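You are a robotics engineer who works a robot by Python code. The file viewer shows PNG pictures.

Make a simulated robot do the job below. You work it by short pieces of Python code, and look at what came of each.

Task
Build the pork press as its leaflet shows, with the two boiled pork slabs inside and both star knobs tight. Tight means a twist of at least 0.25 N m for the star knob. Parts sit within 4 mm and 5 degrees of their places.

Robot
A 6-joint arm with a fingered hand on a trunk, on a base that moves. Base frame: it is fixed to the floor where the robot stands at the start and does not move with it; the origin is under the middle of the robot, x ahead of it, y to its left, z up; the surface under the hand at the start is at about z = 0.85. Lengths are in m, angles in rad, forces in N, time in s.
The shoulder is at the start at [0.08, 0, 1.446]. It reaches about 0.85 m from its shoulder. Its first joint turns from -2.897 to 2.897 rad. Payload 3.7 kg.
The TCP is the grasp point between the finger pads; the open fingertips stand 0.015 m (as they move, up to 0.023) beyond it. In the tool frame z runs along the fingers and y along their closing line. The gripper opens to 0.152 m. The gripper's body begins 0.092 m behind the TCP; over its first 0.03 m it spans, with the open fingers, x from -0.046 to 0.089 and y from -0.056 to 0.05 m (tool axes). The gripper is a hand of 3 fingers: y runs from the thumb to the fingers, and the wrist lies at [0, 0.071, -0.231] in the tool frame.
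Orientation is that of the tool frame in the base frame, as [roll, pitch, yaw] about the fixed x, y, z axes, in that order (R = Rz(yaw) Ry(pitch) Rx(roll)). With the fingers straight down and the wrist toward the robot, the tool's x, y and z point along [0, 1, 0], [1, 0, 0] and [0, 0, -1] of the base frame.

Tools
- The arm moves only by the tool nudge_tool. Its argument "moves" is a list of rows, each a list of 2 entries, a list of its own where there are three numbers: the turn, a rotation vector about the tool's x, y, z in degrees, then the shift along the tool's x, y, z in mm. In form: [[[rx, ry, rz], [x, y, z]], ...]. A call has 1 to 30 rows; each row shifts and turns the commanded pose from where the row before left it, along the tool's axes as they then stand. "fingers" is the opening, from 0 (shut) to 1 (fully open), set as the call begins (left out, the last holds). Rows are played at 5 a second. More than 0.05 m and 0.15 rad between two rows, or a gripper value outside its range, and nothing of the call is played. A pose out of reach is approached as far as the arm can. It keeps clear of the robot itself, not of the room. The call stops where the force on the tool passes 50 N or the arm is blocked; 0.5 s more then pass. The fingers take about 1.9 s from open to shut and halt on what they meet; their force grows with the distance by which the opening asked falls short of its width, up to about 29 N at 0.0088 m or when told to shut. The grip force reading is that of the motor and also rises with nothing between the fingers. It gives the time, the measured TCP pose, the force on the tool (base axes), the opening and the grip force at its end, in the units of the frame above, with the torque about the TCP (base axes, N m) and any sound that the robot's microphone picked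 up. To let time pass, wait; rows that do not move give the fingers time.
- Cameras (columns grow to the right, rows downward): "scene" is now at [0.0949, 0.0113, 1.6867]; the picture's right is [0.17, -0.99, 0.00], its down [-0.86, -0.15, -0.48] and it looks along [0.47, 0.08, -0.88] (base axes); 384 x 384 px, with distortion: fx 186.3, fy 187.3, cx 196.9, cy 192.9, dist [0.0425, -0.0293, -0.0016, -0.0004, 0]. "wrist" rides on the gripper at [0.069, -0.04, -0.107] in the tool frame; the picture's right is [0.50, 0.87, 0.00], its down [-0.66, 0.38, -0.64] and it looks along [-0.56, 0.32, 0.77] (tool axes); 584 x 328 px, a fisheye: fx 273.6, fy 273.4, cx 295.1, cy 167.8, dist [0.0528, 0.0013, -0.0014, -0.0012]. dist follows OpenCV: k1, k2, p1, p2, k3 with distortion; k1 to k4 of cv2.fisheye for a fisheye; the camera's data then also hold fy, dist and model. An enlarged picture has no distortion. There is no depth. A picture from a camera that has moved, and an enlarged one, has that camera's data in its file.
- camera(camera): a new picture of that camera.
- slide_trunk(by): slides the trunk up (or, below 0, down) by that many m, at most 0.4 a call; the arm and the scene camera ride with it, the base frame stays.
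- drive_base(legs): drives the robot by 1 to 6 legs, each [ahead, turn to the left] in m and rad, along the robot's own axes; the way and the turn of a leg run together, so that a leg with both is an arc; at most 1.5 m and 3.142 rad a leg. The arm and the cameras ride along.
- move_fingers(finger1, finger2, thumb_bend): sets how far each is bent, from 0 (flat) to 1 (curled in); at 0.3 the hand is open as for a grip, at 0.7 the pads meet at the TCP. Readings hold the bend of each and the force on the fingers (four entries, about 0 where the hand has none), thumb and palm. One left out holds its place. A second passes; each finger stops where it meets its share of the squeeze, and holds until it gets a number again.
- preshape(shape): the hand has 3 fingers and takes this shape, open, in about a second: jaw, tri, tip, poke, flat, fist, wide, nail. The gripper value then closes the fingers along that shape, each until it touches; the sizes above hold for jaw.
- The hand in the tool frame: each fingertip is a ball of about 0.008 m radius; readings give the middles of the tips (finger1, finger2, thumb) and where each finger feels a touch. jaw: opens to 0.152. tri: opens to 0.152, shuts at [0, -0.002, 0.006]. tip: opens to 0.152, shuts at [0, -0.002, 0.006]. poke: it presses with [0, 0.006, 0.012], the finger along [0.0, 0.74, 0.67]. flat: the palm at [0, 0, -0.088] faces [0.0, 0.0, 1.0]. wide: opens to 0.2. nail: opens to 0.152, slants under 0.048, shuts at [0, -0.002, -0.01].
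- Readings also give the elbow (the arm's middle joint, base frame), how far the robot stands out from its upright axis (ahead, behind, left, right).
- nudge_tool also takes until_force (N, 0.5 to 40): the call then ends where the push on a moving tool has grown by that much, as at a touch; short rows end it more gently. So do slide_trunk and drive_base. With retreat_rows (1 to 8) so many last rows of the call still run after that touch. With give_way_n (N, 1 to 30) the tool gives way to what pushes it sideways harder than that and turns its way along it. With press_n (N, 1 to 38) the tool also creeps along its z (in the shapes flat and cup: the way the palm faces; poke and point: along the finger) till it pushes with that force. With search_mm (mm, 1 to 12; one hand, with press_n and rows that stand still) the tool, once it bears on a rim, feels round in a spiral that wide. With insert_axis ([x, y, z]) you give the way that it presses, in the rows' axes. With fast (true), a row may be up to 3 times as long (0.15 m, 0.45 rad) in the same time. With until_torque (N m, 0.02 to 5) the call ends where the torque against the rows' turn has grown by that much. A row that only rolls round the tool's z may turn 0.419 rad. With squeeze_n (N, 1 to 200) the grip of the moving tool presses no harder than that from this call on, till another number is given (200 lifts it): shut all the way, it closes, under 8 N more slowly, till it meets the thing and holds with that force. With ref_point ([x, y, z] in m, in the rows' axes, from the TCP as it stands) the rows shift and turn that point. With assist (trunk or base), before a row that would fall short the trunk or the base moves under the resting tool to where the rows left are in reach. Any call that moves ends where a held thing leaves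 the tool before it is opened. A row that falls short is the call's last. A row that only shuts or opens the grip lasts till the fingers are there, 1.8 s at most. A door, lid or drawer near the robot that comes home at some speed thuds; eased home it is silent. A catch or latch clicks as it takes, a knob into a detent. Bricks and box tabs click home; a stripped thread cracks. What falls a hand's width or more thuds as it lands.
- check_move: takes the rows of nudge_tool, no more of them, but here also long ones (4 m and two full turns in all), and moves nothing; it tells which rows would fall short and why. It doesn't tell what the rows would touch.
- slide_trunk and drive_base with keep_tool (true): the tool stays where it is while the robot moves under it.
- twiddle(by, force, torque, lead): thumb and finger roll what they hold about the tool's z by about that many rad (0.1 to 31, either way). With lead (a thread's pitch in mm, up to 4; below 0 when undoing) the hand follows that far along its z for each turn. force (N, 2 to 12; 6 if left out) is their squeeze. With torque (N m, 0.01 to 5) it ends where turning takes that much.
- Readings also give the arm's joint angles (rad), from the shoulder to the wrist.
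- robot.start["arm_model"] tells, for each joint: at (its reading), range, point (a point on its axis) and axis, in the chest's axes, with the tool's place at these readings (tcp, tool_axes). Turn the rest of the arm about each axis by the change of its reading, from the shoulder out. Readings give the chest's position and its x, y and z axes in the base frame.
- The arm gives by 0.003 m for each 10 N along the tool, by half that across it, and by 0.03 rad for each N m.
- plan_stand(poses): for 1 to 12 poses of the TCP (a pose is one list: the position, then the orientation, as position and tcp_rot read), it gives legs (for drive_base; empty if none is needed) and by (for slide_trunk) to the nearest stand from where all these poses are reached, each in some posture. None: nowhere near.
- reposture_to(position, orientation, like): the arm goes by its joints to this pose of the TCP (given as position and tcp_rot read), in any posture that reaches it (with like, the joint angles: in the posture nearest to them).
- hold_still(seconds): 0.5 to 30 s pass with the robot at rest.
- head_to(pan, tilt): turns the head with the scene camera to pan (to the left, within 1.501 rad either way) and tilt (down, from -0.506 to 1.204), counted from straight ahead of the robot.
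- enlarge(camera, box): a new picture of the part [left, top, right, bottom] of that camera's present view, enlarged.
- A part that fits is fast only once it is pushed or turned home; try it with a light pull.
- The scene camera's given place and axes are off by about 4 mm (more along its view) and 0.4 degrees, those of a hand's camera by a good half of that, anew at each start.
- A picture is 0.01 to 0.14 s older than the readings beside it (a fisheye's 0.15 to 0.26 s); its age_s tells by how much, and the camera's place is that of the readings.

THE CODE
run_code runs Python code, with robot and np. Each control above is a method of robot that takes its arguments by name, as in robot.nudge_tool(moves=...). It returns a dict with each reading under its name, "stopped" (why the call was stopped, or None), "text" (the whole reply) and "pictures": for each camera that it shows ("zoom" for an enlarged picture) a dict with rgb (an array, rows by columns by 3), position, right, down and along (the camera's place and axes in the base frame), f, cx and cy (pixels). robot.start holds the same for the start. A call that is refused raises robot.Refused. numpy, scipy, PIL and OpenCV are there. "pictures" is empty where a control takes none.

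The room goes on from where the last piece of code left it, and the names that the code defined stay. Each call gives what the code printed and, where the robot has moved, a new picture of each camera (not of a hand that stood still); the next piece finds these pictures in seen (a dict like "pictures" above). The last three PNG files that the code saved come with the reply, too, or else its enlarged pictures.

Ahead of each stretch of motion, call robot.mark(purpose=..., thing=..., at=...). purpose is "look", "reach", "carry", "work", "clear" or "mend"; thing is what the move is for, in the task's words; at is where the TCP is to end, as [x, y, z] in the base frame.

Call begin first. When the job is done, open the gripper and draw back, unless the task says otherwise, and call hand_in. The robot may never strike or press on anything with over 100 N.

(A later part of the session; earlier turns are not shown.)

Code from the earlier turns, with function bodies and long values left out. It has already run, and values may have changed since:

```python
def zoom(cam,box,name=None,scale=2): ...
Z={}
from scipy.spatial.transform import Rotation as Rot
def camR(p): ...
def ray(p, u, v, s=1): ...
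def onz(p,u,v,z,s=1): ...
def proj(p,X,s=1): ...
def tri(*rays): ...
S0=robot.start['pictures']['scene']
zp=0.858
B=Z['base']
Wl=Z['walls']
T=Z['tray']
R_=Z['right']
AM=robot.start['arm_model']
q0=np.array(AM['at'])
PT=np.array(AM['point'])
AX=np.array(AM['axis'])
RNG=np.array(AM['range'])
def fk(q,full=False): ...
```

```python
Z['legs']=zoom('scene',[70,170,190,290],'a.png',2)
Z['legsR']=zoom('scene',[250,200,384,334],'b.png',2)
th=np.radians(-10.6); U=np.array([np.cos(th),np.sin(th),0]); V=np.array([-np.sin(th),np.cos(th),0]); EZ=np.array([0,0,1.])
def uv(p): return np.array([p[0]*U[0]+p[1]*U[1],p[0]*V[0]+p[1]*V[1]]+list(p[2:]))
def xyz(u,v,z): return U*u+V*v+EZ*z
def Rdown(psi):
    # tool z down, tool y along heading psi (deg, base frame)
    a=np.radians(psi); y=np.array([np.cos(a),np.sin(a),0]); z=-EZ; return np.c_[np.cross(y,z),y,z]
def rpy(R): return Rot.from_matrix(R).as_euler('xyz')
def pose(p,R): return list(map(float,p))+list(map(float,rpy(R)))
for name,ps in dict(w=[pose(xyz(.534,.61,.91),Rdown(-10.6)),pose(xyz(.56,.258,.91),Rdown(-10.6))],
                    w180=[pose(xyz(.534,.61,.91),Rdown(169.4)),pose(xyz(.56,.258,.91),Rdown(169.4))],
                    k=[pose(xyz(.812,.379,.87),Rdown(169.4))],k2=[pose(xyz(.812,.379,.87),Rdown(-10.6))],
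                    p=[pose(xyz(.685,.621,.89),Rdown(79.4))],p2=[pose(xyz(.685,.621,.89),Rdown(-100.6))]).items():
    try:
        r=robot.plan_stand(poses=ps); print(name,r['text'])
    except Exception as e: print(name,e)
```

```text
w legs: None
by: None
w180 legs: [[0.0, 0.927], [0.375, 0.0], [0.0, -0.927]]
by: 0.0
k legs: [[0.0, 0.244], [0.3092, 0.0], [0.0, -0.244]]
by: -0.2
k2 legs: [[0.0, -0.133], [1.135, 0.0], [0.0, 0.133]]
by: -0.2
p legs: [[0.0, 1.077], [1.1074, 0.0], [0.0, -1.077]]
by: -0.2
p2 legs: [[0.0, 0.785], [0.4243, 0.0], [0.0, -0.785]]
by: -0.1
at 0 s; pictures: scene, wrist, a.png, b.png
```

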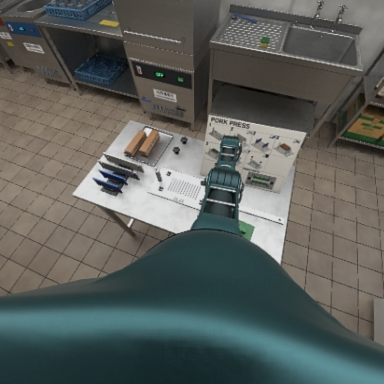

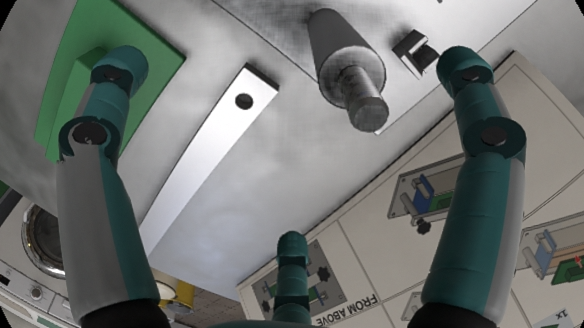

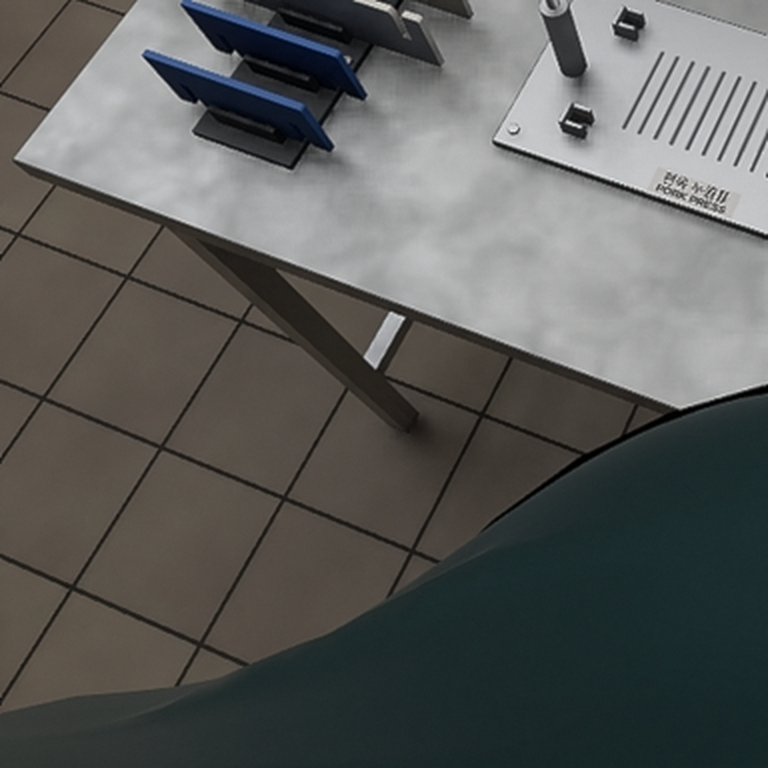

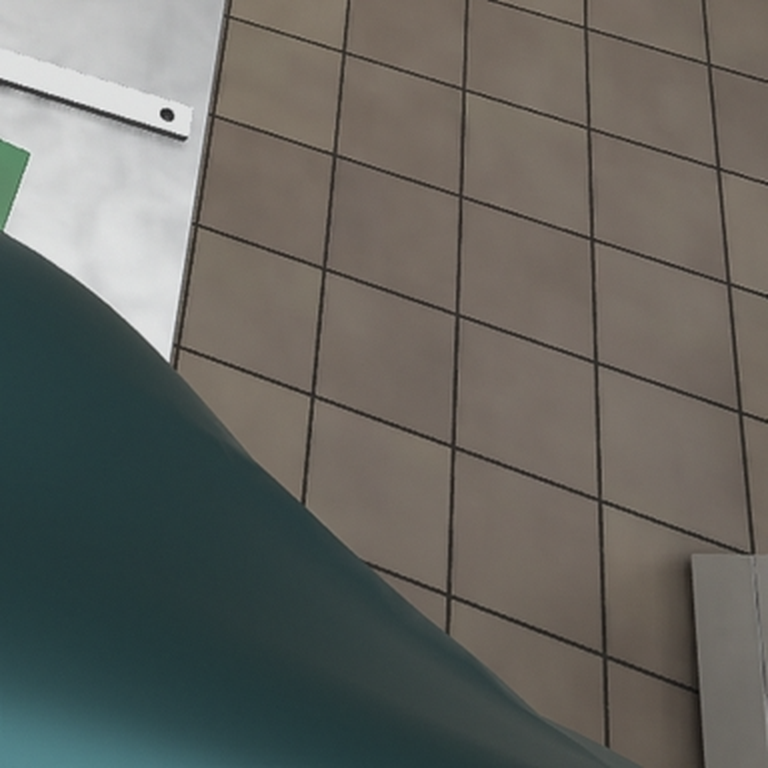

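```python
print('leg',uv(onz(Z['legs'],408,428,0.0,2)))
p00,R00,P00,A00=fk(np.zeros(7),True)
WT=R00.T@(P00[5]-p00); print('wrist in tool',WT)
SH=P00[1]; e1=P00[3]-P00[1]; e2=P00[5]-P00[3]
L1=np.linalg.norm(e1);L2=np.linalg.norm(e2); a1=np.arctan2(e1[0],-e1[2]); a2=np.arctan2(e2[0],-e2[2])
def wrap(a): return (a+np.pi)%(2*np.pi)-np.pi
def ik(p,R,chest,head,branch=-1):
    # chest: position, head: heading rad
    Rc=Rot.from_euler('z',head).as_matrix(); p=Rc.T@(p-chest); R=Rc.T@R
    W=p+R@WT-SH; d=np.linalg.norm(W); r=np.hypot(W[0],W[1])
    j0=-np.arctan2(W[1],W[0])
    c=(d*d-L1*L1-L2*L2)/(2*L1*L2)
    g=np.arccos(np.clip(c,-1,1))
    j3=g+a1-a2
    j1=np.arctan2(r,-W[2])-np.arctan2(L2*np.sin(g),L1+L2*np.cos(g))-a1
    R3=Rot.from_euler('z',-j0).as_matrix()@Rot.from_euler('y',-(j1+j3)).as_matrix()
    M=R3.T@R@R00.T   # = Rz(-j4) Ry(-j5) Rz(-j6)
    a,b,c_=Rot.from_matrix(M).as_euler('ZYZ')
    j4,j5,j6=-a,-b,-c_
    if branch>0: j4,j5,j6=wrap(j4+np.pi),-j5,wrap(j6+np.pi)
    q=np.array([j0,j1,0,j3,j4,j5,j6])
    m=np.minimum(q-RNG[:,0],RNG[:,1]-q); m[2]=9
    return q,m.min(),L1+L2-d
print(ik(np.array(robot.start['position']),Rdown(0),np.array([0,0,1.4463]),0), L1,L2,a1,a2)
import warnings; warnings.filterwarnings('ignore')
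for dz in (0.54,0.45,0.35,0.25):
  print('shoulder above tcp',dz)
  for r in (0.25,0.3,0.35,0.4,0.45,0.5,0.55,0.6,0.65):
    s=''
    for psi in range(0,181,5):
        q,m,dr=ik(np.array([0.08+r,0,-dz]),Rdown(psi),np.zeros(3),0)
        q2,m2,dr=ik(np.array([0.08+r,0,-dz]),Rdown(psi),np.zeros(3),0,1)
        s+=' ' if dr<0.005 else ('#' if m>0.03 else ('+' if m2>0.03 else '.'))
    print('%.2f |%s|'%(r,s))
```

```text
leg [0.3361 0.7296 0.    ]
wrist in tool [ 0.      0.0707 -0.2305]
(array([ 0.0548,  0.8754,  0.    ,  0.4318, -0.0388, -2.0043, -0.0584]), np.float64(0.0028595635427692834), np.float64(0.0028661607941434797)) 0.3431132320386376 0.2641183797106875 0.10234091442124346 -0.13338327302009925
shoulder above tcp 0.54
0.25 |..................#################..|
0.30 |.................##################..|
0.35 |................###################..|
0.40 |..............#####################..|
0.45 |     #.############################..|
0.50 |                 ##################..|
0.55 |                         ##########..|
0.60 |                                     |
0.65 |                                     |
shoulder above tcp 0.45
0.25 |.......................############..|
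0.30 |......................#############..|
0.35 |.....................##############..|
0.40 |....................###############..|
0.45 |..................#################..|
0.50 |       .......#####################..|
0.55 |                 ##################..|
0.60 |                          #########..|
0.65 |                                     |
shoulder above tcp 0.35
0.25 |.....................................|
0.30 |.................................#...|
0.35 |.............................#####...|
0.40 |..........................########...|
0.45 |.......................###########...|
0.50 |.....................#############...|
0.55 |            ....##################...|
0.60 |                     ##############..|
0.65 |                              #####..|
shoulder above tcp 0.25
0.25 |.....................................|
0.30 |.....................................|
0.35 |.....................................|
0.40 |.....................................|
0.45 |.....................................|
0.50 |...........................#######...|
0.55 |          ............############...|
0.60 |                   ###############...|
0.65 |                            #######..|
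at 0 s; pictures: none, as the robot has not moved
```

```python
for z in (1.05,1.1,1.13,1.16):
    a=onz(S0,208.5,114.5,z);b=onz(S0,306.5,132.5,z); print(z,uv(a),uv(b),np.linalg.norm(a-b))
print(uv(onz(B,962,303,0.85,3)),uv(onz(R_,877,123,0.85,3)))
ST={'r':robot.start}
def upd(r):
    if 'position' in r: ST['r']=r
    return r
def cur():
    r=ST['r']; return np.array(r['position'],float),Rot.from_euler('xyz',r['tcp_rot']).as_matrix()
def chest():
    r=ST['r']; A=np.array(r['chest axes'],float); return np.array(r['chest position'],float),np.arctan2(A[0][1],A[0][0])
def IK(p,R,ch=None):
    c,h=chest() if ch is None else ch
    return ik(p,R,c,h)
def FK(q,full=False,ch=None):
    c,h=chest() if ch is None else ch
    Rc=Rot.from_euler('z',h).as_matrix(); o=fk(q,True)
    return (Rc@o[0]+c,Rc@o[1],o[2]@Rc.T+c) if full else (Rc@o[0]+c,Rc@o[1])
def rows_of(poses,start=None):
    p,R=cur() if start is None else start
    rows=[]
    for p2,R2 in poses:
        rows.append([list(map(float,np.degrees(Rot.from_matrix(R.T@R2).as_rotvec()))),list(map(float,1000*R.T@(p2-p)))])
        p,R=p2,R2
    return rows
def resample(dense,step=0.04,ang=0.13,ease=True):
    # dense: list of poses, first = start. Even rows within the limits, with softer ends
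    P=np.array([d[0] for d in dense]); Rs=Rot.from_matrix(np.array([d[1] for d in dense]))
    ds=np.maximum(np.linalg.norm(np.diff(P,axis=0),axis=1)/step,(Rs[:-1].inv()*Rs[1:]).magnitude()/ang)
    s=np.r_[0,np.cumsum(ds+1e-9)]
    n=max(1,int(np.ceil(s[-1])))
    w=np.ones(n)
    if ease and n>=3:
        w=np.ones(int(np.ceil(s[-1]-1))+2); w[0]=w[-1]=0.5
    t=np.cumsum(w)/w.sum()*s[-1]; t[-1]=s[-1]
    from scipy.spatial.transform import Slerp
    sl=Slerp(s,Rs)
    return [(np.array([np.interp(x,s,P[:,i]) for i in range(3)]),sl(x).as_matrix()) for x in t]
def line(a,b,n=20):
    rv=Rot.from_matrix(a[1].T@b[1]).as_rotvec()
    return [(a[0]+(b[0]-a[0])*t,a[1]@Rot.from_rotvec(rv*t).as_matrix()) for t in np.linspace(0,1,n+1)]
def jline(a,b,n=60,ch=None):
    qa=IK(*a,ch)[0];qb=IK(*b,ch)[0]
    return [FK(qa+(qb-qa)*t,ch=ch) for t in np.linspace(0,1,n+1)]
def report(poses,ch=None):
    for p,R in poses:
        q,m,dr=IK(p,R,ch); print(uv(p),'psi %.0f tilt %.0f'%(np.degrees(np.arctan2(R[1,1],R[0,1])),np.degrees(np.arccos(-R[2,2]))),np.round(q,2),'m %.2f dr %.3f'%(m,dr))
def tiltR(R,axis,deg): return Rot.from_rotvec(np.array(axis)*np.radians(deg)).as_matrix()@R
a=cur()
b=(a[0]+[0.0,0,0.10],tiltR(Rdown(12),[0,-1,0],15))
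c=(xyz(0.36,0.23,1.04),Rdown(169.4))
path=resample(line(a,b)+jline(b,c)[1:])
report(path); print(len(path))
print(robot.check_move(moves=rows_of(path))['text'])
```

```text
1.05 [0.8571 0.2525 1.05  ] [ 0.8967 -0.2161  1.05  ] 0.47029722240649785
1.1 [0.797  0.2349 1.1   ] [ 0.8334 -0.1969  1.1   ] 0.43336481920196684
1.13 [0.7609 0.2244 1.13  ] [ 0.7955 -0.1854  1.13  ] 0.41120537727924833
1.16 [0.7248 0.2138 1.16  ] [ 0.7575 -0.1738  1.16  ] 0.38904593535652976
[0.631  0.2154 0.85  ] [ 0.6658 -0.2032  0.85  ]
[0.5327 0.0703 0.9409] psi 2 tilt 3 [ 0.05  0.74  0.    0.81 -0.07 -2.19 -0.11] m -0.18 dr 0.024
[0.5327 0.0703 0.9787] psi 7 tilt 9 [ 0.04  0.63  0.    1.17 -0.14 -2.34 -0.22] m -0.33 dr 0.065
[0.5327 0.0703 1.0165] psi 12 tilt 14 [ 0.03  0.57  0.    1.43 -0.22 -2.43 -0.35] m -0.42 dr 0.103
[0.5315 0.0866 1.0212] psi 18 tilt 16 [ 0.01  0.55  0.    1.49 -0.24 -2.41 -0.45] m -0.41 dr 0.113
[0.5288 0.1052 1.0207] psi 25 tilt 18 [-0.02  0.53  0.    1.52 -0.25 -2.38 -0.55] m -0.38 dr 0.119
[0.5246 0.123  1.0206] psi 32 tilt 20 [-0.05  0.52  0.    1.55 -0.26 -2.35 -0.65] m -0.35 dr 0.125
[0.5189 0.1399 1.0207] psi 39 tilt 21 [-0.08  0.5   0.    1.59 -0.27 -2.33 -0.75] m -0.32 dr 0.131
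[0.512  0.1558 1.021 ] psi 46 tilt 23 [-0.11  0.48  0.    1.62 -0.29 -2.3  -0.85] m -0.29 dr 0.137
[0.5039 0.1705 1.0214] psi 54 tilt 24 [-0.14  0.46  0.    1.65 -0.3  -2.27 -0.95] m -0.26 dr 0.143
[0.4948 0.184  1.0219] psi 61 tilt 25 [-0.17  0.44  0.    1.68 -0.31 -2.24 -1.05] m -0.23 dr 0.149
[0.4849 0.1962 1.0224] psi 69 tilt 25 [-0.19  0.42  0.    1.71 -0.32 -2.21 -1.15] m -0.20 dr 0.155
[0.4744 0.2069 1.0229] psi 76 tilt 25 [-0.22  0.41  0.    1.75 -0.33 -2.18 -1.24] m -0.17 dr 0.162
[0.4635 0.2162 1.0234] psi 84 tilt 25 [-0.25  0.39  0.    1.78 -0.34 -2.15 -1.34] m -0.14 dr 0.168
[0.4523 0.2241 1.0238] psi 92 tilt 25 [-0.28  0.37  0.    1.81 -0.35 -2.12 -1.44] m -0.11 dr 0.175
[0.4411 0.2305 1.0242] psi 99 tilt 24 [-0.31  0.35  0.    1.84 -0.37 -2.09 -1.54] m -0.08 dr 0.182
[0.43   0.2355 1.0246] psi 106 tilt 23 [-0.34  0.33  0.    1.87 -0.38 -2.06 -1.64] m -0.05 dr 0.188
[0.4192 0.2392 1.025 ] psi 114 tilt 22 [-0.37  0.31  0.    1.91 -0.39 -2.03 -1.74] m -0.02 dr 0.195
[0.409  0.2415 1.0255] psi 121 tilt 21 [-0.39  0.3   0.    1.94 -0.4  -2.   -1.84] m 0.01 dr 0.202
[0.3994 0.2427 1.0261] psi 128 tilt 19 [-0.42  0.28  0.    1.97 -0.41 -1.97 -1.94] m 0.04 dr 0.210
[0.3906 0.2428 1.027 ] psi 134 tilt 17 [-0.45  0.26  0.    2.   -0.42 -1.94 -2.04] m 0.06 dr 0.217
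[0.3827 0.2419 1.0282] psi 141 tilt 14 [-0.48  0.24  0.    2.03 -0.44 -1.91 -2.13] m 0.09 dr 0.224
[0.3757 0.2402 1.0298] psi 147 tilt 11 [-0.51  0.22  0.    2.07 -0.45 -1.88 -2.23] m 0.12 dr 0.232
[0.3699 0.2378 1.0319] psi 154 tilt 8 [-0.54  0.2   0.    2.1  -0.46 -1.85 -2.33] m 0.15 dr 0.239
[0.3651 0.235  1.0346] psi 160 tilt 5 [-0.57  0.18  0.    2.13 -0.47 -1.82 -2.44] m 0.18 dr 0.247
[0.3614 0.2317 1.038 ] psi 166 tilt 2 [-0.6   0.17  0.    2.16 -0.48 -1.79 -2.54] m 0.21 dr 0.255
[0.3599 0.23   1.04  ] psi 169 tilt 0 [-0.61  0.16  0.    2.18 -0.49 -1.78 -2.59] m 0.23 dr 0.259
26
would fall short: row 1, 2, 3, 4 (row 1: joint 5 at its end (1 is at the shoulder); short by 0.019 m and 0.052 rad; another posture of the arm reaches the last pose; with assist the robot looks for a place from which the rows are in reach)
fingertips at the last pose, as now bent (base frame): [[0.342, 0.096, 1.035], [0.369, 0.239, 1.035], [0.48, 0.144, 1.035]]
at 0 s; pictures: scene, wrist
```

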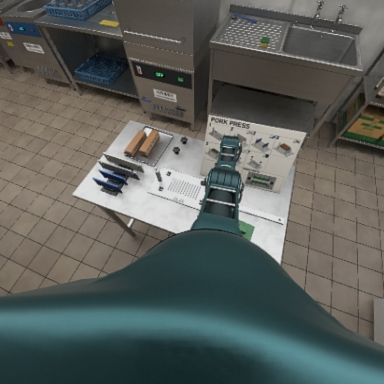

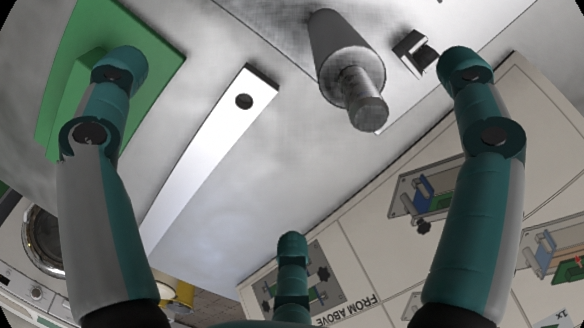

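```python
p,R=cur()
def toolray(pic,u,v,s=1,pr=None):
    p,R=cur() if pr is None else pr
    o,d=ray(pic,u,v,s); return R.T@(o-p),R.T@d
for n,uv_,xx in [('dip',(618,605),0.007),('pip',(545,778),0.009),('tipend',(650,520),0.0),('low',(560,1160),0.009)]:
    o,d=toolray(Z['w0b'],*uv_,2); print(n,o+d*(xx-o[0])/d[0])
Z['h']=zoom('wrist',[0,0,584,328],'a.png',2)
Z['h2']=zoom('wrist',[230,200,360,328],'b.png',1)
```

```text
dip [ 0.007  -0.0868 -0.0158]
pip [ 0.009  -0.0737 -0.0518]
tipend [ 0.     -0.1029  0.0236]
low [ 0.009  -0.0528 -0.0852]
at 0 s; pictures: a.png, b.png
```

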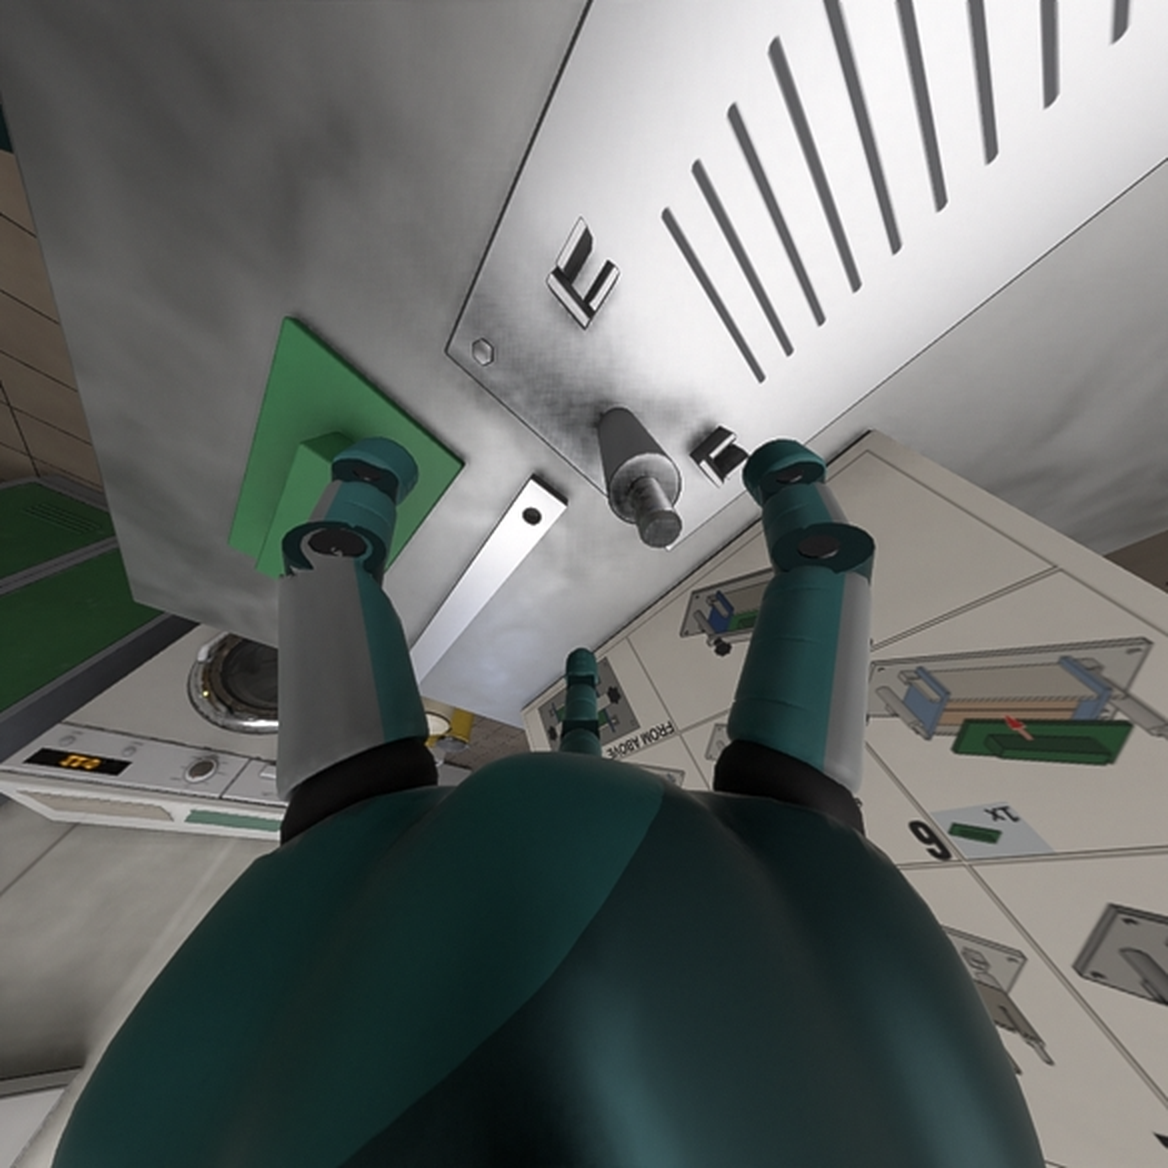

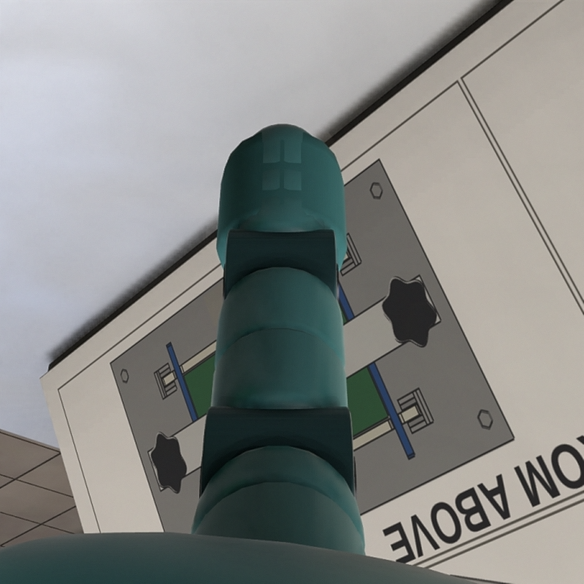

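```python
def hand_spheres(rt=0.084):
    S=[]
    k=(rt-0.008)/0.076
    prof=[(rt,0.006+0.009*np.sin(np.pi*np.clip(k,0,1)),0.010),(rt+0.003+0.012*(1-k),-0.014,0.012),(0.08*k+0.038*(1-k),-0.032,0.012),(0.074*k+0.045*(1-k),-0.05,0.013),(0.06*k+0.045*(1-k),-0.072,0.013),(0.045,-0.09,0.014)]
    for a in (30,150,270):
        for r,z,rad in prof: S.append([r*np.cos(np.radians(a)),r*np.sin(np.radians(a)),z,rad])
    S+=[[0,0,-0.135,0.052],[0.069,-0.04,-0.118,0.03],[0,0.025,-0.175,0.06],[0,0.071,-0.231,0.07]]
    return np.array(S)
def sd_box(P,c,h,Rb=None):
    Q=P-c if Rb is None else (P-c)@Rb
    d=np.abs(Q)-h
    return np.linalg.norm(np.maximum(d,0),axis=1)+np.minimum(d.max(1),0)
def sd_cyl(P,c,r,z0,z1):
    d=np.c_[np.hypot(P[:,0]-c[0],P[:,1]-c[1])-r,np.abs(P[:,2]-(z0+z1)/2)-(z1-z0)/2]
    return np.linalg.norm(np.maximum(d,0),axis=1)+np.minimum(d.max(1),0)
RT=np.c_[U,V,EZ]
lb0=xyz(0.631,0.2154,0.85);lb1=xyz(0.6658,-0.2032,0.85);lt0=xyz(0.773,0.228,1.12)
ex=(lb1-lb0)/np.linalg.norm(lb1-lb0); ey=lt0-lb0; ey-=ex*(ey@ex); hl=np.linalg.norm(ey); ey/=hl
OBS=dict(table=lambda P:sd_box(P,xyz(0.577,0.254,0.83),np.array([0.29,0.515,0.02]),RT),
 leaflet=lambda P:sd_box(P,(lb0+lb1)/2+ey*hl/2,np.array([0.212,hl/2,0.003]),np.c_[ex,ey,np.cross(ex,ey)]),
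 postR=lambda P:np.minimum(sd_cyl(P,[0.531,0.021],0.012,0.85,0.944),sd_cyl(P,[0.531,0.021],0.006,0.85,0.97)),
 postL=lambda P:np.minimum(sd_cyl(P,[0.585,0.293],0.012,0.85,0.944),sd_cyl(P,[0.585,0.293],0.006,0.85,0.97)),
 rack=lambda P:sd_box(P,xyz(0.459,0.61,0.885),np.array([0.08,0.112,0.036]),RT),
 pork=lambda P:sd_box(P,xyz(0.70,0.586,0.877),np.array([0.10,0.06,0.027]),RT))
def clear(poses,rt=0.084,extra=None,skip=(),verbose=False):
    S=hand_spheres(rt)
    if extra is not None: S=np.r_[S,extra]
    out={}
    for i,(p,R) in enumerate(poses):
        P=S[:,:3]@R.T+p
        for k,f in OBS.items():
            if k in skip: continue
            d=(f(P)-S[:,3]).min()
            if k not in out or d<out[k][0]: out[k]=(round(float(d),4),i)
    return out
a=cur(); qa=IK(*a)[0]; qc=IK(*c)[0]
d=jline(a,c); print(clear(d))
for via in ([0.06,0.80,0,0.80,-0.1,-1.95,-0.5],[0.08,0.70,0,0.95,-0.2,-1.95,-0.9],[0.1,0.70,0,1.0,-0.3,-1.95,-1.2]):
    via=np.array(via)
    dd=[FK((1-t)**2*qa+2*t*(1-t)*via+t*t*qc) for t in np.linspace(0,1,61)]
    print(clear(dd))
report(resample(d))
```

```text
{'table': (0.0402, 14), 'leaflet': (0.0308, 12), 'postR': (0.0003, 18), 'postL': (0.051, 36), 'rack': (0.1611, 42), 'pork': (0.2194, 34)}
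{'table': (0.0536, 15), 'leaflet': (0.0188, 22), 'postR': (-0.0181, 30), 'postL': (0.0637, 46), 'rack': (0.1743, 50), 'pork': (0.2298, 44)}
{'table': (0.0476, 16), 'leaflet': (0.0238, 19), 'postR': (-0.0191, 32), 'postL': (0.0782, 45), 'rack': (0.1858, 50), 'pork': (0.2464, 43)}
{'table': (0.0516, 12), 'leaflet': (0.0246, 17), 'postR': (-0.0142, 36), 'postL': (0.0906, 45), 'rack': (0.1955, 51), 'pork': (0.2588, 43)}
[0.5361 0.0797 0.9214] psi 3 tilt 2 [ 0.04  0.85  0.    0.48 -0.05 -2.01 -0.11] m -0.00 dr 0.005
[0.5415 0.0983 0.921 ] psi 9 tilt 6 [ 0.01  0.82  0.    0.55 -0.07 -2.   -0.21] m 0.01 dr 0.007
[0.545  0.1169 0.9216] psi 16 tilt 9 [-0.01  0.8   0.    0.62 -0.08 -1.99 -0.31] m 0.02 dr 0.011
[0.5464 0.1351 0.9232] psi 22 tilt 12 [-0.04  0.77  0.    0.69 -0.1  -1.98 -0.42] m 0.03 dr 0.015
[0.546  0.1528 0.9255] psi 29 tilt 15 [-0.07  0.74  0.    0.76 -0.12 -1.97 -0.52] m 0.04 dr 0.020
[0.5435 0.1697 0.9285] psi 36 tilt 17 [-0.09  0.71  0.    0.83 -0.14 -1.96 -0.62] m 0.05 dr 0.026
[0.5393 0.1858 0.932 ] psi 43 tilt 19 [-0.12  0.68  0.    0.9  -0.16 -1.95 -0.72] m 0.06 dr 0.033
[0.5335 0.2007 0.936 ] psi 50 tilt 21 [-0.15  0.65  0.    0.97 -0.18 -1.94 -0.82] m 0.07 dr 0.040
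[0.5261 0.2144 0.9404] psi 57 tilt 23 [-0.17  0.62  0.    1.04 -0.19 -1.93 -0.93] m 0.08 dr 0.048
[0.5174 0.2268 0.945 ] psi 65 tilt 24 [-0.2   0.6   0.    1.11 -0.21 -1.92 -1.03] m 0.08 dr 0.056
[0.5076 0.2376 0.9498] psi 73 tilt 24 [-0.23  0.57  0.    1.18 -0.23 -1.91 -1.13] m 0.09 dr 0.066
[0.4968 0.2469 0.9548] psi 81 tilt 25 [-0.25  0.54  0.    1.25 -0.25 -1.9  -1.23] m 0.10 dr 0.075
[0.4852 0.2545 0.9599] psi 89 tilt 25 [-0.28  0.51  0.    1.32 -0.27 -1.89 -1.34] m 0.11 dr 0.086
[0.4731 0.2605 0.9652] psi 97 tilt 25 [-0.31  0.48  0.    1.4  -0.29 -1.88 -1.44] m 0.12 dr 0.097
[0.4607 0.2648 0.9706] psi 104 tilt 24 [-0.34  0.45  0.    1.47 -0.3  -1.87 -1.55] m 0.13 dr 0.109
[0.4482 0.2675 0.9761] psi 112 tilt 23 [-0.36  0.42  0.    1.54 -0.32 -1.86 -1.65] m 0.14 dr 0.122
[0.4358 0.2685 0.9818] psi 120 tilt 21 [-0.39  0.39  0.    1.61 -0.34 -1.85 -1.76] m 0.15 dr 0.136
[0.4236 0.2679 0.9879] psi 127 tilt 20 [-0.42  0.36  0.    1.69 -0.36 -1.84 -1.87] m 0.16 dr 0.150
[0.4119 0.2657 0.9942] psi 134 tilt 18 [-0.45  0.33  0.    1.76 -0.38 -1.83 -1.97] m 0.17 dr 0.165
[0.4007 0.2621 1.001 ] psi 141 tilt 15 [-0.48  0.3   0.    1.83 -0.4  -1.82 -2.08] m 0.18 dr 0.180
[0.3902 0.2571 1.0083] psi 147 tilt 12 [-0.51  0.27  0.    1.91 -0.42 -1.81 -2.19] m 0.19 dr 0.196
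[0.3805 0.2508 1.0163] psi 154 tilt 9 [-0.54  0.24  0.    1.99 -0.44 -1.8  -2.3 ] m 0.20 dr 0.213
[0.3716 0.2433 1.0251] psi 160 tilt 6 [-0.57  0.2   0.    2.06 -0.46 -1.79 -2.42] m 0.21 dr 0.231
[0.3636 0.2347 1.0348] psi 166 tilt 2 [-0.6   0.17  0.    2.14 -0.48 -1.78 -2.53] m 0.22 dr 0.249
[0.3599 0.23   1.04  ] psi 169 tilt 0 [-0.61  0.16  0.    2.18 -0.49 -1.78 -2.59] m 0.23 dr 0.259
at 0 s; pictures: none, as the robot has not moved
```

```python
from scipy.optimize import minimize
JI=[0,1,3,4,5,6]
def bez(qa,c1,c2,qb,n): 
    t=np.linspace(0,1,n)[:,None]; return (1-t)**3*qa+3*t*(1-t)**2*c1+3*t*t*(1-t)*c2+t**3*qb
def fkfast(Q,ch=None):
    c,h=chest() if ch is None else ch
    R1=Rot.from_euler('z',(h-Q[:,0])[:,None]); Ru=R1*Rot.from_euler('y',-Q[:,1:2]); Rf=R1*Rot.from_euler('y',-(Q[:,1:2]+Q[:,3:4]))
    W=c+Rot.from_euler('z',h).apply(SH)+Ru.apply(e1)+Rf.apply(e2)
    Rt=(Rf*Rot.from_euler('ZYZ',-Q[:,4:7])).as_matrix()@R00
    return W-Rt@WT,Rt
def plan_joint(a,b,want=0.035,rt=0.084,extra=None,ch=None,skip=(),wt=0.0):
    qa=IK(*a,ch)[0];qb=IK(*b,ch)[0]; S=hand_spheres(rt)
    if extra is not None: S=np.r_[S,extra]
    def mk(x,n):
        c1=qa+(qb-qa)/3; c2=qa+2*(qb-qa)/3; c1=c1.copy();c2=c2.copy(); c1[JI]+=x[:6]; c2[JI]+=x[6:]
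        return bez(qa,c1,c2,qb,n)
    def dist(Q):
        p,R=fkfast(Q,ch); P=(np.einsum('nij,sj->nsi',R,S[:,:3])+p[:,None]).reshape(-1,3)
        return np.array([(f(P).reshape(len(Q),-1)-S[:,3]).min(1) for k,f in OBS.items() if k not in skip]),p,R
    def cost(x):
        Q=mk(x,40); D,p,R=dist(Q)
        lim=np.maximum(0,np.maximum(RNG[JI,0]+0.04-Q[:,JI],Q[:,JI]-RNG[JI,1]+0.04)); lim2=np.maximum(0,0.45-Q[:,3])
        return 3000*(np.maximum(0,want-D)**2).sum()+100*(lim**2).sum()+100*(lim2**2).sum()+0.5*(x**2).sum()+5*np.linalg.norm(np.diff(p,axis=0),axis=1).sum()+wt*((1+R[:,2,2])**2).sum()
    best=min((minimize(cost,x0,method='BFGS',options=dict(maxiter=60)) for x0 in (np.zeros(12),np.array([0,.2,.1,0,0,0]*2))),key=lambda r:r.fun)
    p,R=fkfast(mk(best.x,120),ch)
    return list(zip(p,R))
d=plan_joint(a,c,want=0.03); print(clear(d)); path=resample(d); report(path)
print(robot.check_move(moves=rows_of(path))['text'])
```

```text
{'table': (0.0377, 34), 'leaflet': (0.0487, 18), 'postR': (0.025, 0), 'postL': (0.0705, 69), 'rack': (0.1842, 75), 'pork': (0.2325, 62)}
[0.532  0.084  0.9208] psi 3 tilt 1 [ 0.03  0.86  0.    0.45 -0.05 -2.   -0.1 ] m 0.00 dr 0.003
[0.5295 0.1102 0.9189] psi 10 tilt 4 [-0.01  0.86  0.    0.47 -0.06 -1.99 -0.19] m 0.02 dr 0.004
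[0.5257 0.1345 0.9175] psi 17 tilt 6 [-0.06  0.85  0.    0.49 -0.07 -1.98 -0.28] m 0.03 dr 0.005
[0.5209 0.1568 0.9167] psi 24 tilt 9 [-0.1   0.83  0.    0.51 -0.09 -1.97 -0.38] m 0.04 dr 0.006
[0.5152 0.1768 0.9166] psi 30 tilt 11 [-0.13  0.82  0.    0.54 -0.11 -1.96 -0.47] m 0.04 dr 0.007
[0.509  0.1944 0.9171] psi 37 tilt 13 [-0.17  0.8   0.    0.58 -0.13 -1.96 -0.57] m 0.05 dr 0.009
[0.5024 0.2095 0.9184] psi 44 tilt 15 [-0.2   0.78  0.    0.63 -0.15 -1.95 -0.68] m 0.05 dr 0.012
[0.4956 0.2219 0.9203] psi 51 tilt 17 [-0.22  0.76  0.    0.69 -0.17 -1.95 -0.79] m 0.06 dr 0.015
[0.4888 0.2315 0.9231] psi 58 tilt 19 [-0.24  0.73  0.    0.76 -0.2  -1.95 -0.9 ] m 0.05 dr 0.020
[0.4819 0.2383 0.9268] psi 65 tilt 20 [-0.26  0.7   0.    0.83 -0.23 -1.95 -1.02] m 0.05 dr 0.027
[0.4749 0.2425 0.9314] psi 72 tilt 21 [-0.28  0.66  0.    0.92 -0.26 -1.96 -1.14] m 0.05 dr 0.035
[0.4678 0.2441 0.9369] psi 79 tilt 22 [-0.29  0.62  0.    1.02 -0.29 -1.96 -1.26] m 0.05 dr 0.045
[0.4603 0.2436 0.9433] psi 87 tilt 22 [-0.31  0.58  0.    1.12 -0.32 -1.96 -1.39] m 0.05 dr 0.057
[0.4523 0.2415 0.9505] psi 94 tilt 22 [-0.32  0.54  0.    1.22 -0.35 -1.96 -1.51] m 0.05 dr 0.071
[0.4437 0.2385 0.9582] psi 102 tilt 21 [-0.33  0.5   0.    1.33 -0.37 -1.96 -1.63] m 0.05 dr 0.088
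[0.4347 0.2349 0.9664] psi 110 tilt 20 [-0.35  0.46  0.    1.44 -0.4  -1.95 -1.75] m 0.05 dr 0.105
[0.4252 0.2314 0.9748] psi 117 tilt 18 [-0.37  0.41  0.    1.55 -0.42 -1.94 -1.87] m 0.06 dr 0.124
[0.4157 0.2284 0.9834] psi 125 tilt 17 [-0.39  0.37  0.    1.65 -0.44 -1.93 -1.98] m 0.08 dr 0.143
[0.4061 0.226  0.9919] psi 132 tilt 15 [-0.42  0.33  0.    1.75 -0.45 -1.92 -2.09] m 0.09 dr 0.162
[0.3969 0.2244 1.0005] psi 139 tilt 12 [-0.44  0.3   0.    1.84 -0.46 -1.9  -2.19] m 0.11 dr 0.181
[0.388  0.2238 1.009 ] psi 146 tilt 10 [-0.48  0.26  0.    1.92 -0.47 -1.87 -2.28] m 0.13 dr 0.200
[0.3795 0.2242 1.0177] psi 153 tilt 7 [-0.51  0.23  0.    2.   -0.48 -1.85 -2.38] m 0.16 dr 0.217
[0.3714 0.2257 1.0265] psi 159 tilt 5 [-0.55  0.2   0.    2.08 -0.49 -1.82 -2.46] m 0.18 dr 0.235
[0.3637 0.2283 1.0354] psi 166 tilt 2 [-0.59  0.17  0.    2.15 -0.49 -1.79 -2.55] m 0.21 dr 0.251
[0.36 0.23 1.04] psi 169 tilt 0 [-0.61  0.16  0.    2.18 -0.49 -1.78 -2.59] m 0.23 dr 0.259
every row is in reach
fingertips at the last pose, as now bent (base frame): [[0.342, 0.096, 1.035], [0.369, 0.239, 1.035], [0.48, 0.144, 1.035]]
at 0 s; pictures: scene, wrist
```

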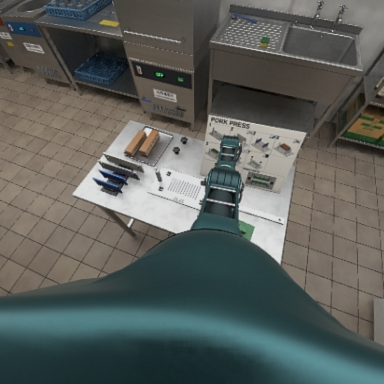

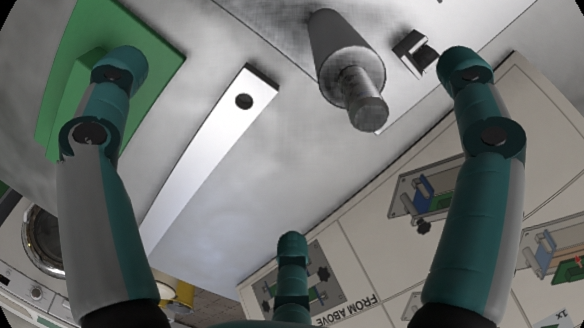

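```python
OBS['clips']=lambda P:np.min([sd_box(P,xyz(0.52+du,0.258+dv,0.865),np.array([0.013,0.013,0.016]),RT) for du in(-.047,.047) for dv in(-.106,.106)],axis=0)
d=plan_joint(a,c,want=0.03); print(clear(d)); path=resample(d)
def show(r):
    print('stopped',r['stopped'],'| t',r['clock'],'| uvz',uv(np.array(r['position'])),'rot',np.round(np.degrees(r['tcp_rot']),2),'F',r['ft_force'],'T',r['ft_torque'],'gap',r['finger_gap'],'grip',r['grasp_force'],'ff',r['finger forces'])
def go(poses,full=False,**kw):
    rows=rows_of(poses) if not isinstance(poses[0],list) else poses
    r=upd(robot.nudge_tool(moves=rows,**kw))
    if full: print(r['text'])
    else:
        show(r)
        ex=[l for l in r['text'].split('\n') if l.split(':')[0] not in robot.start]
        if ex: print('   ',ex)
    return r
ck=robot.check_move(moves=rows_of(path))['text']; print(ck)
if ck.startswith('every') and min(v[0] for v in clear(d).values())>0.02:
    robot.mark(purpose='reach',thing='long wall',at=list(map(float,c[0])))
    r=go(path,full=True)
    Z['s1']=zoom('scene',[200,105,310,215],'a.png',3)
    Z['w1']=zoom('wrist',[0,0,584,328],'b.png',2)
```

```text
{'table': (0.0454, 17), 'leaflet': (0.0286, 24), 'postR': (0.025, 0), 'postL': (0.1496, 95), 'rack': (0.2235, 118), 'pork': (0.3192, 92), 'clips': (0.025, 0)}
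every row is in reach
fingertips at the last pose, as now bent (base frame): [[0.342, 0.096, 1.035], [0.369, 0.239, 1.035], [0.48, 0.144, 1.035]]
clock: 5.5
position: [0.3958, 0.1606, 1.0422]
tcp_rot: [-3.14, -0.003, -1.755]
ft_force: [-0.6, 0.2, 0.0]
ft_torque: [-0.01, -0.01, -0.03]
finger_gap: 0.1518
grasp_force: 0.0
shape: jaw
bend: [0.3, 0.3, 0.3]
finger forces: [0.1, 0.0, 0.1, 0.1, 0.1, 0.0]
fingertips: [[0.0733, 0.0422, 0.0063], [-0.073, 0.0418, 0.0054], [-0.0002, -0.0843, 0.0062]]
joint angles: [-0.614, 0.162, 0.0, 2.18, -0.492, -1.785, -2.59]
elbow: [0.1534, 0.0533, 1.1159]
joints allow a turn about the tool's z of: [0.524, -0.349]
trunk travel left (down, up): [-0.806, 0.034]
robot x, y, heading: [-0.0008, -0.0031, -0.001]
stands out: [0.49, 0.268, 0.304, 0.304]
chest position: [0.0003, 0.0004, 1.4463]
chest axes: [[1.0, 0.0, 0.0], [0.0, 1.0, -0.0001], [0.0, 0.0001, 1.0]]
head pan, tilt: [0.173, 1.068]
at 6 s; pictures: scene, wrist, a.png, b.png
```

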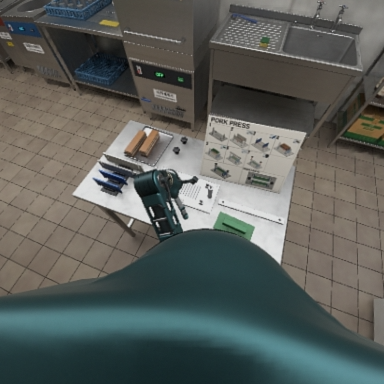

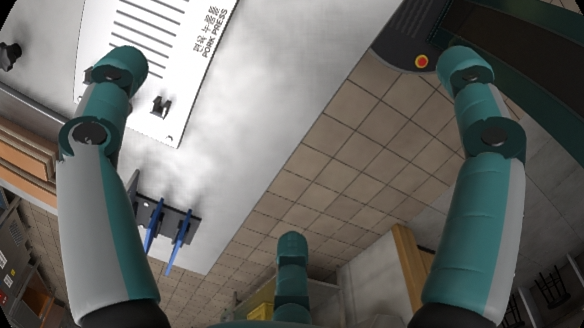

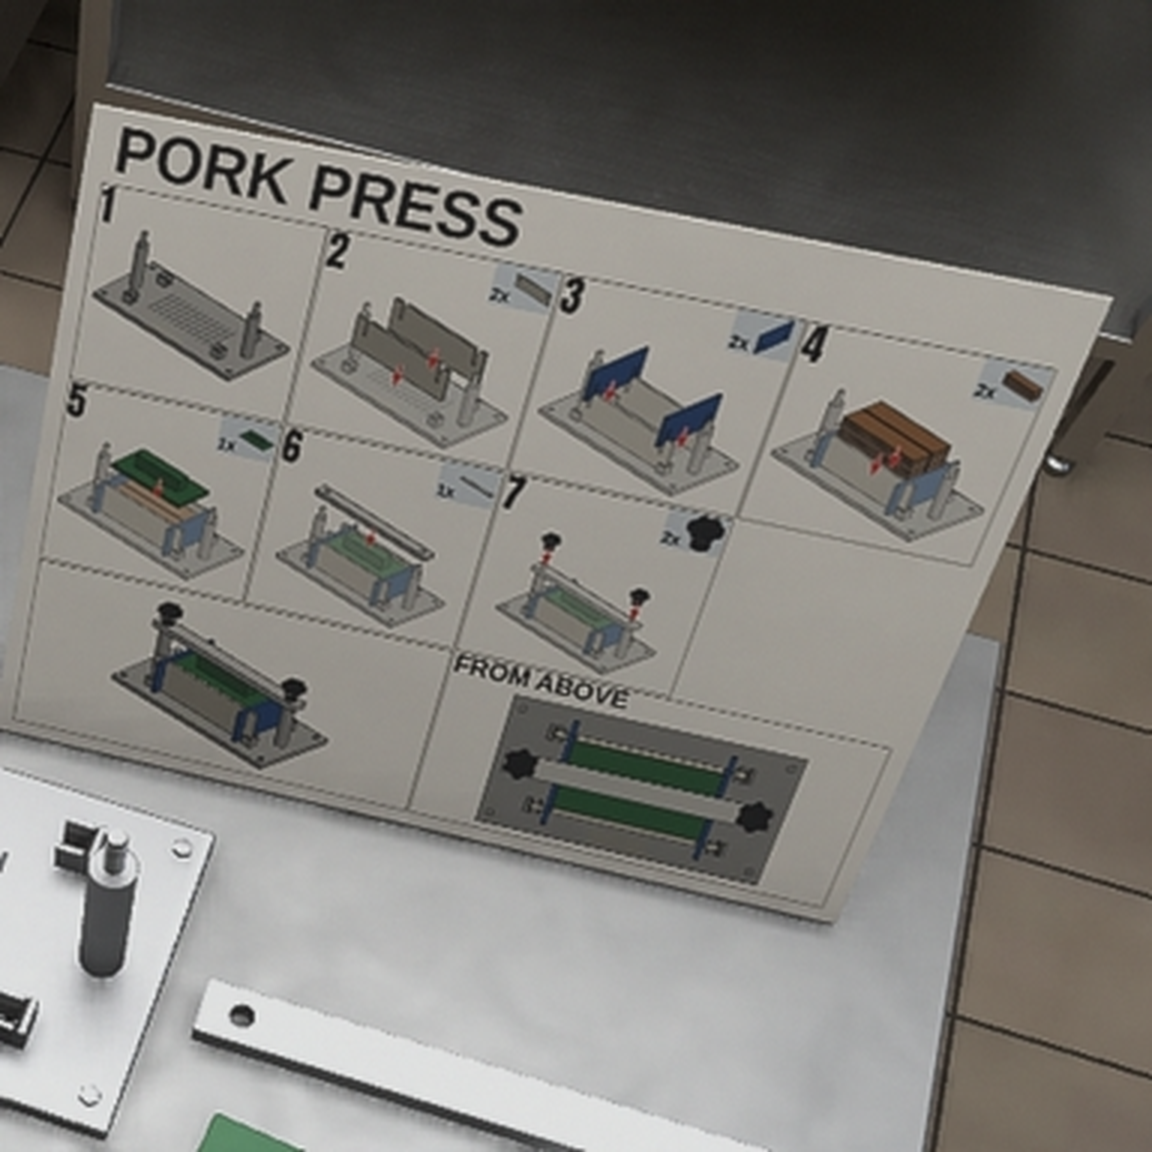

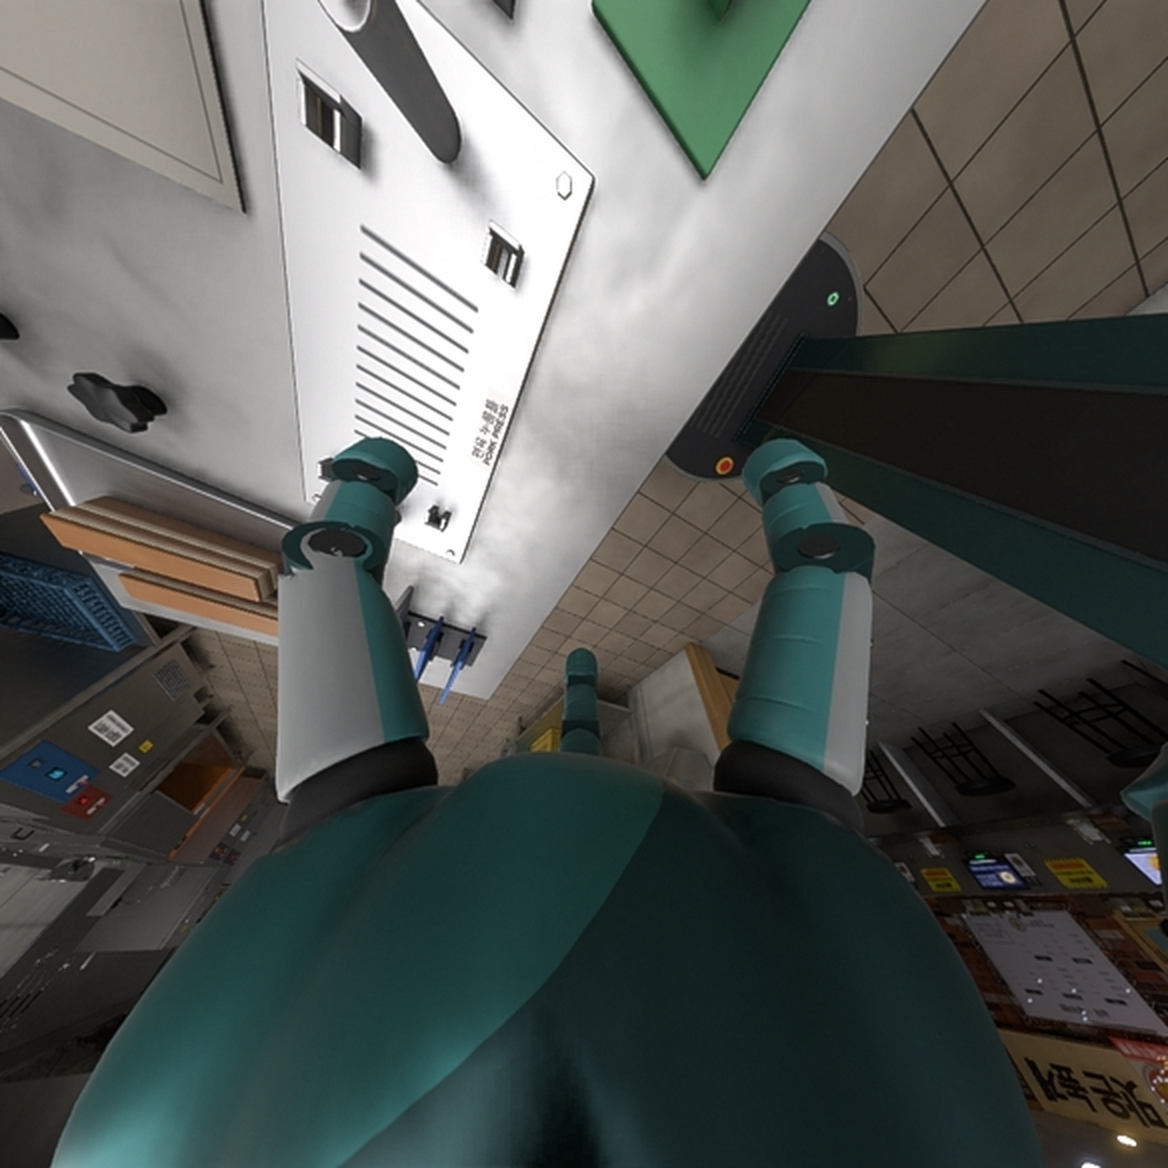

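```python
W1=Z['w1']
for z in (0.1,0.15,0.2,0.25,0.3):
    print(z,'col',onz(W1,803,337,z,2),onz(W1,738,438,z,2),'base',onz(W1,825,233,z,2),onz(W1,859,300,z,2),onz(W1,668,457,z,2),onz(W1,720,479,z,2))
print(onz(W1,1160,315,0.85,2),onz(W1,1160,655,0.85,2))
for z in (0.5,0.6,0.7,0.8): print(z,onz(W1,1160,315,z,2),onz(W1,1160,655,z,2))
Z['baseR']=zoom('scene',[180,170,240,230],'a.png',3)
Z['lidbar']=zoom('scene',[210,185,290,265],'b.png',3)
Z['fin']=zoom('scene',[200,150,256,206],'c.png',3)
```

```text
0.1 col [-0.1527 -0.1621  0.1   ] [-0.1532  0.1131  0.1   ] base [-0.05   -0.3233  0.1   ] [-0.234  -0.2689  0.1   ] [0.0436 0.2482 0.1   ] [-0.1835  0.2511  0.1   ]
0.15 col [-0.1252 -0.1503  0.15  ] [-0.1257  0.1118  0.15  ] base [-0.0274 -0.3038  0.15  ] [-0.2026 -0.252   0.15  ] [0.0618 0.2404 0.15  ] [-0.1545  0.2432  0.15  ]
0.2 col [-0.0977 -0.1385  0.2   ] [-0.0981  0.1104  0.2   ] base [-0.0048 -0.2844  0.2   ] [-0.1713 -0.2351  0.2   ] [0.0799 0.2326 0.2   ] [-0.1255  0.2353  0.2   ]
0.25 col [-0.0702 -0.1268  0.25  ] [-0.0706  0.1091  0.25  ] base [ 0.0178 -0.2649  0.25  ] [-0.1399 -0.2183  0.25  ] [0.098  0.2249 0.25  ] [-0.0966  0.2273  0.25  ]
0.3 col [-0.0427 -0.115   0.3   ] [-0.0431  0.1077  0.3   ] base [ 0.0404 -0.2454  0.3   ] [-0.1085 -0.2014  0.3   ] [0.1162 0.2171 0.3   ] [-0.0676  0.2194  0.3   ]
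[ 0.0063 -0.0888  0.85  ] [-0.715   0.1292  0.85  ]
0.5 [-0.4832 -0.2921  0.5   ] [-2.0498  0.1813  0.5   ]
0.6 [-0.3434 -0.234   0.6   ] [-1.6684  0.1664  0.6   ]
0.7 [-0.2035 -0.1759  0.7   ] [-1.2871  0.1515  0.7   ]
0.8 [-0.0636 -0.1178  0.8   ] [-0.9057  0.1367  0.8   ]
at 6 s; pictures: a.png, b.png, c.png
```

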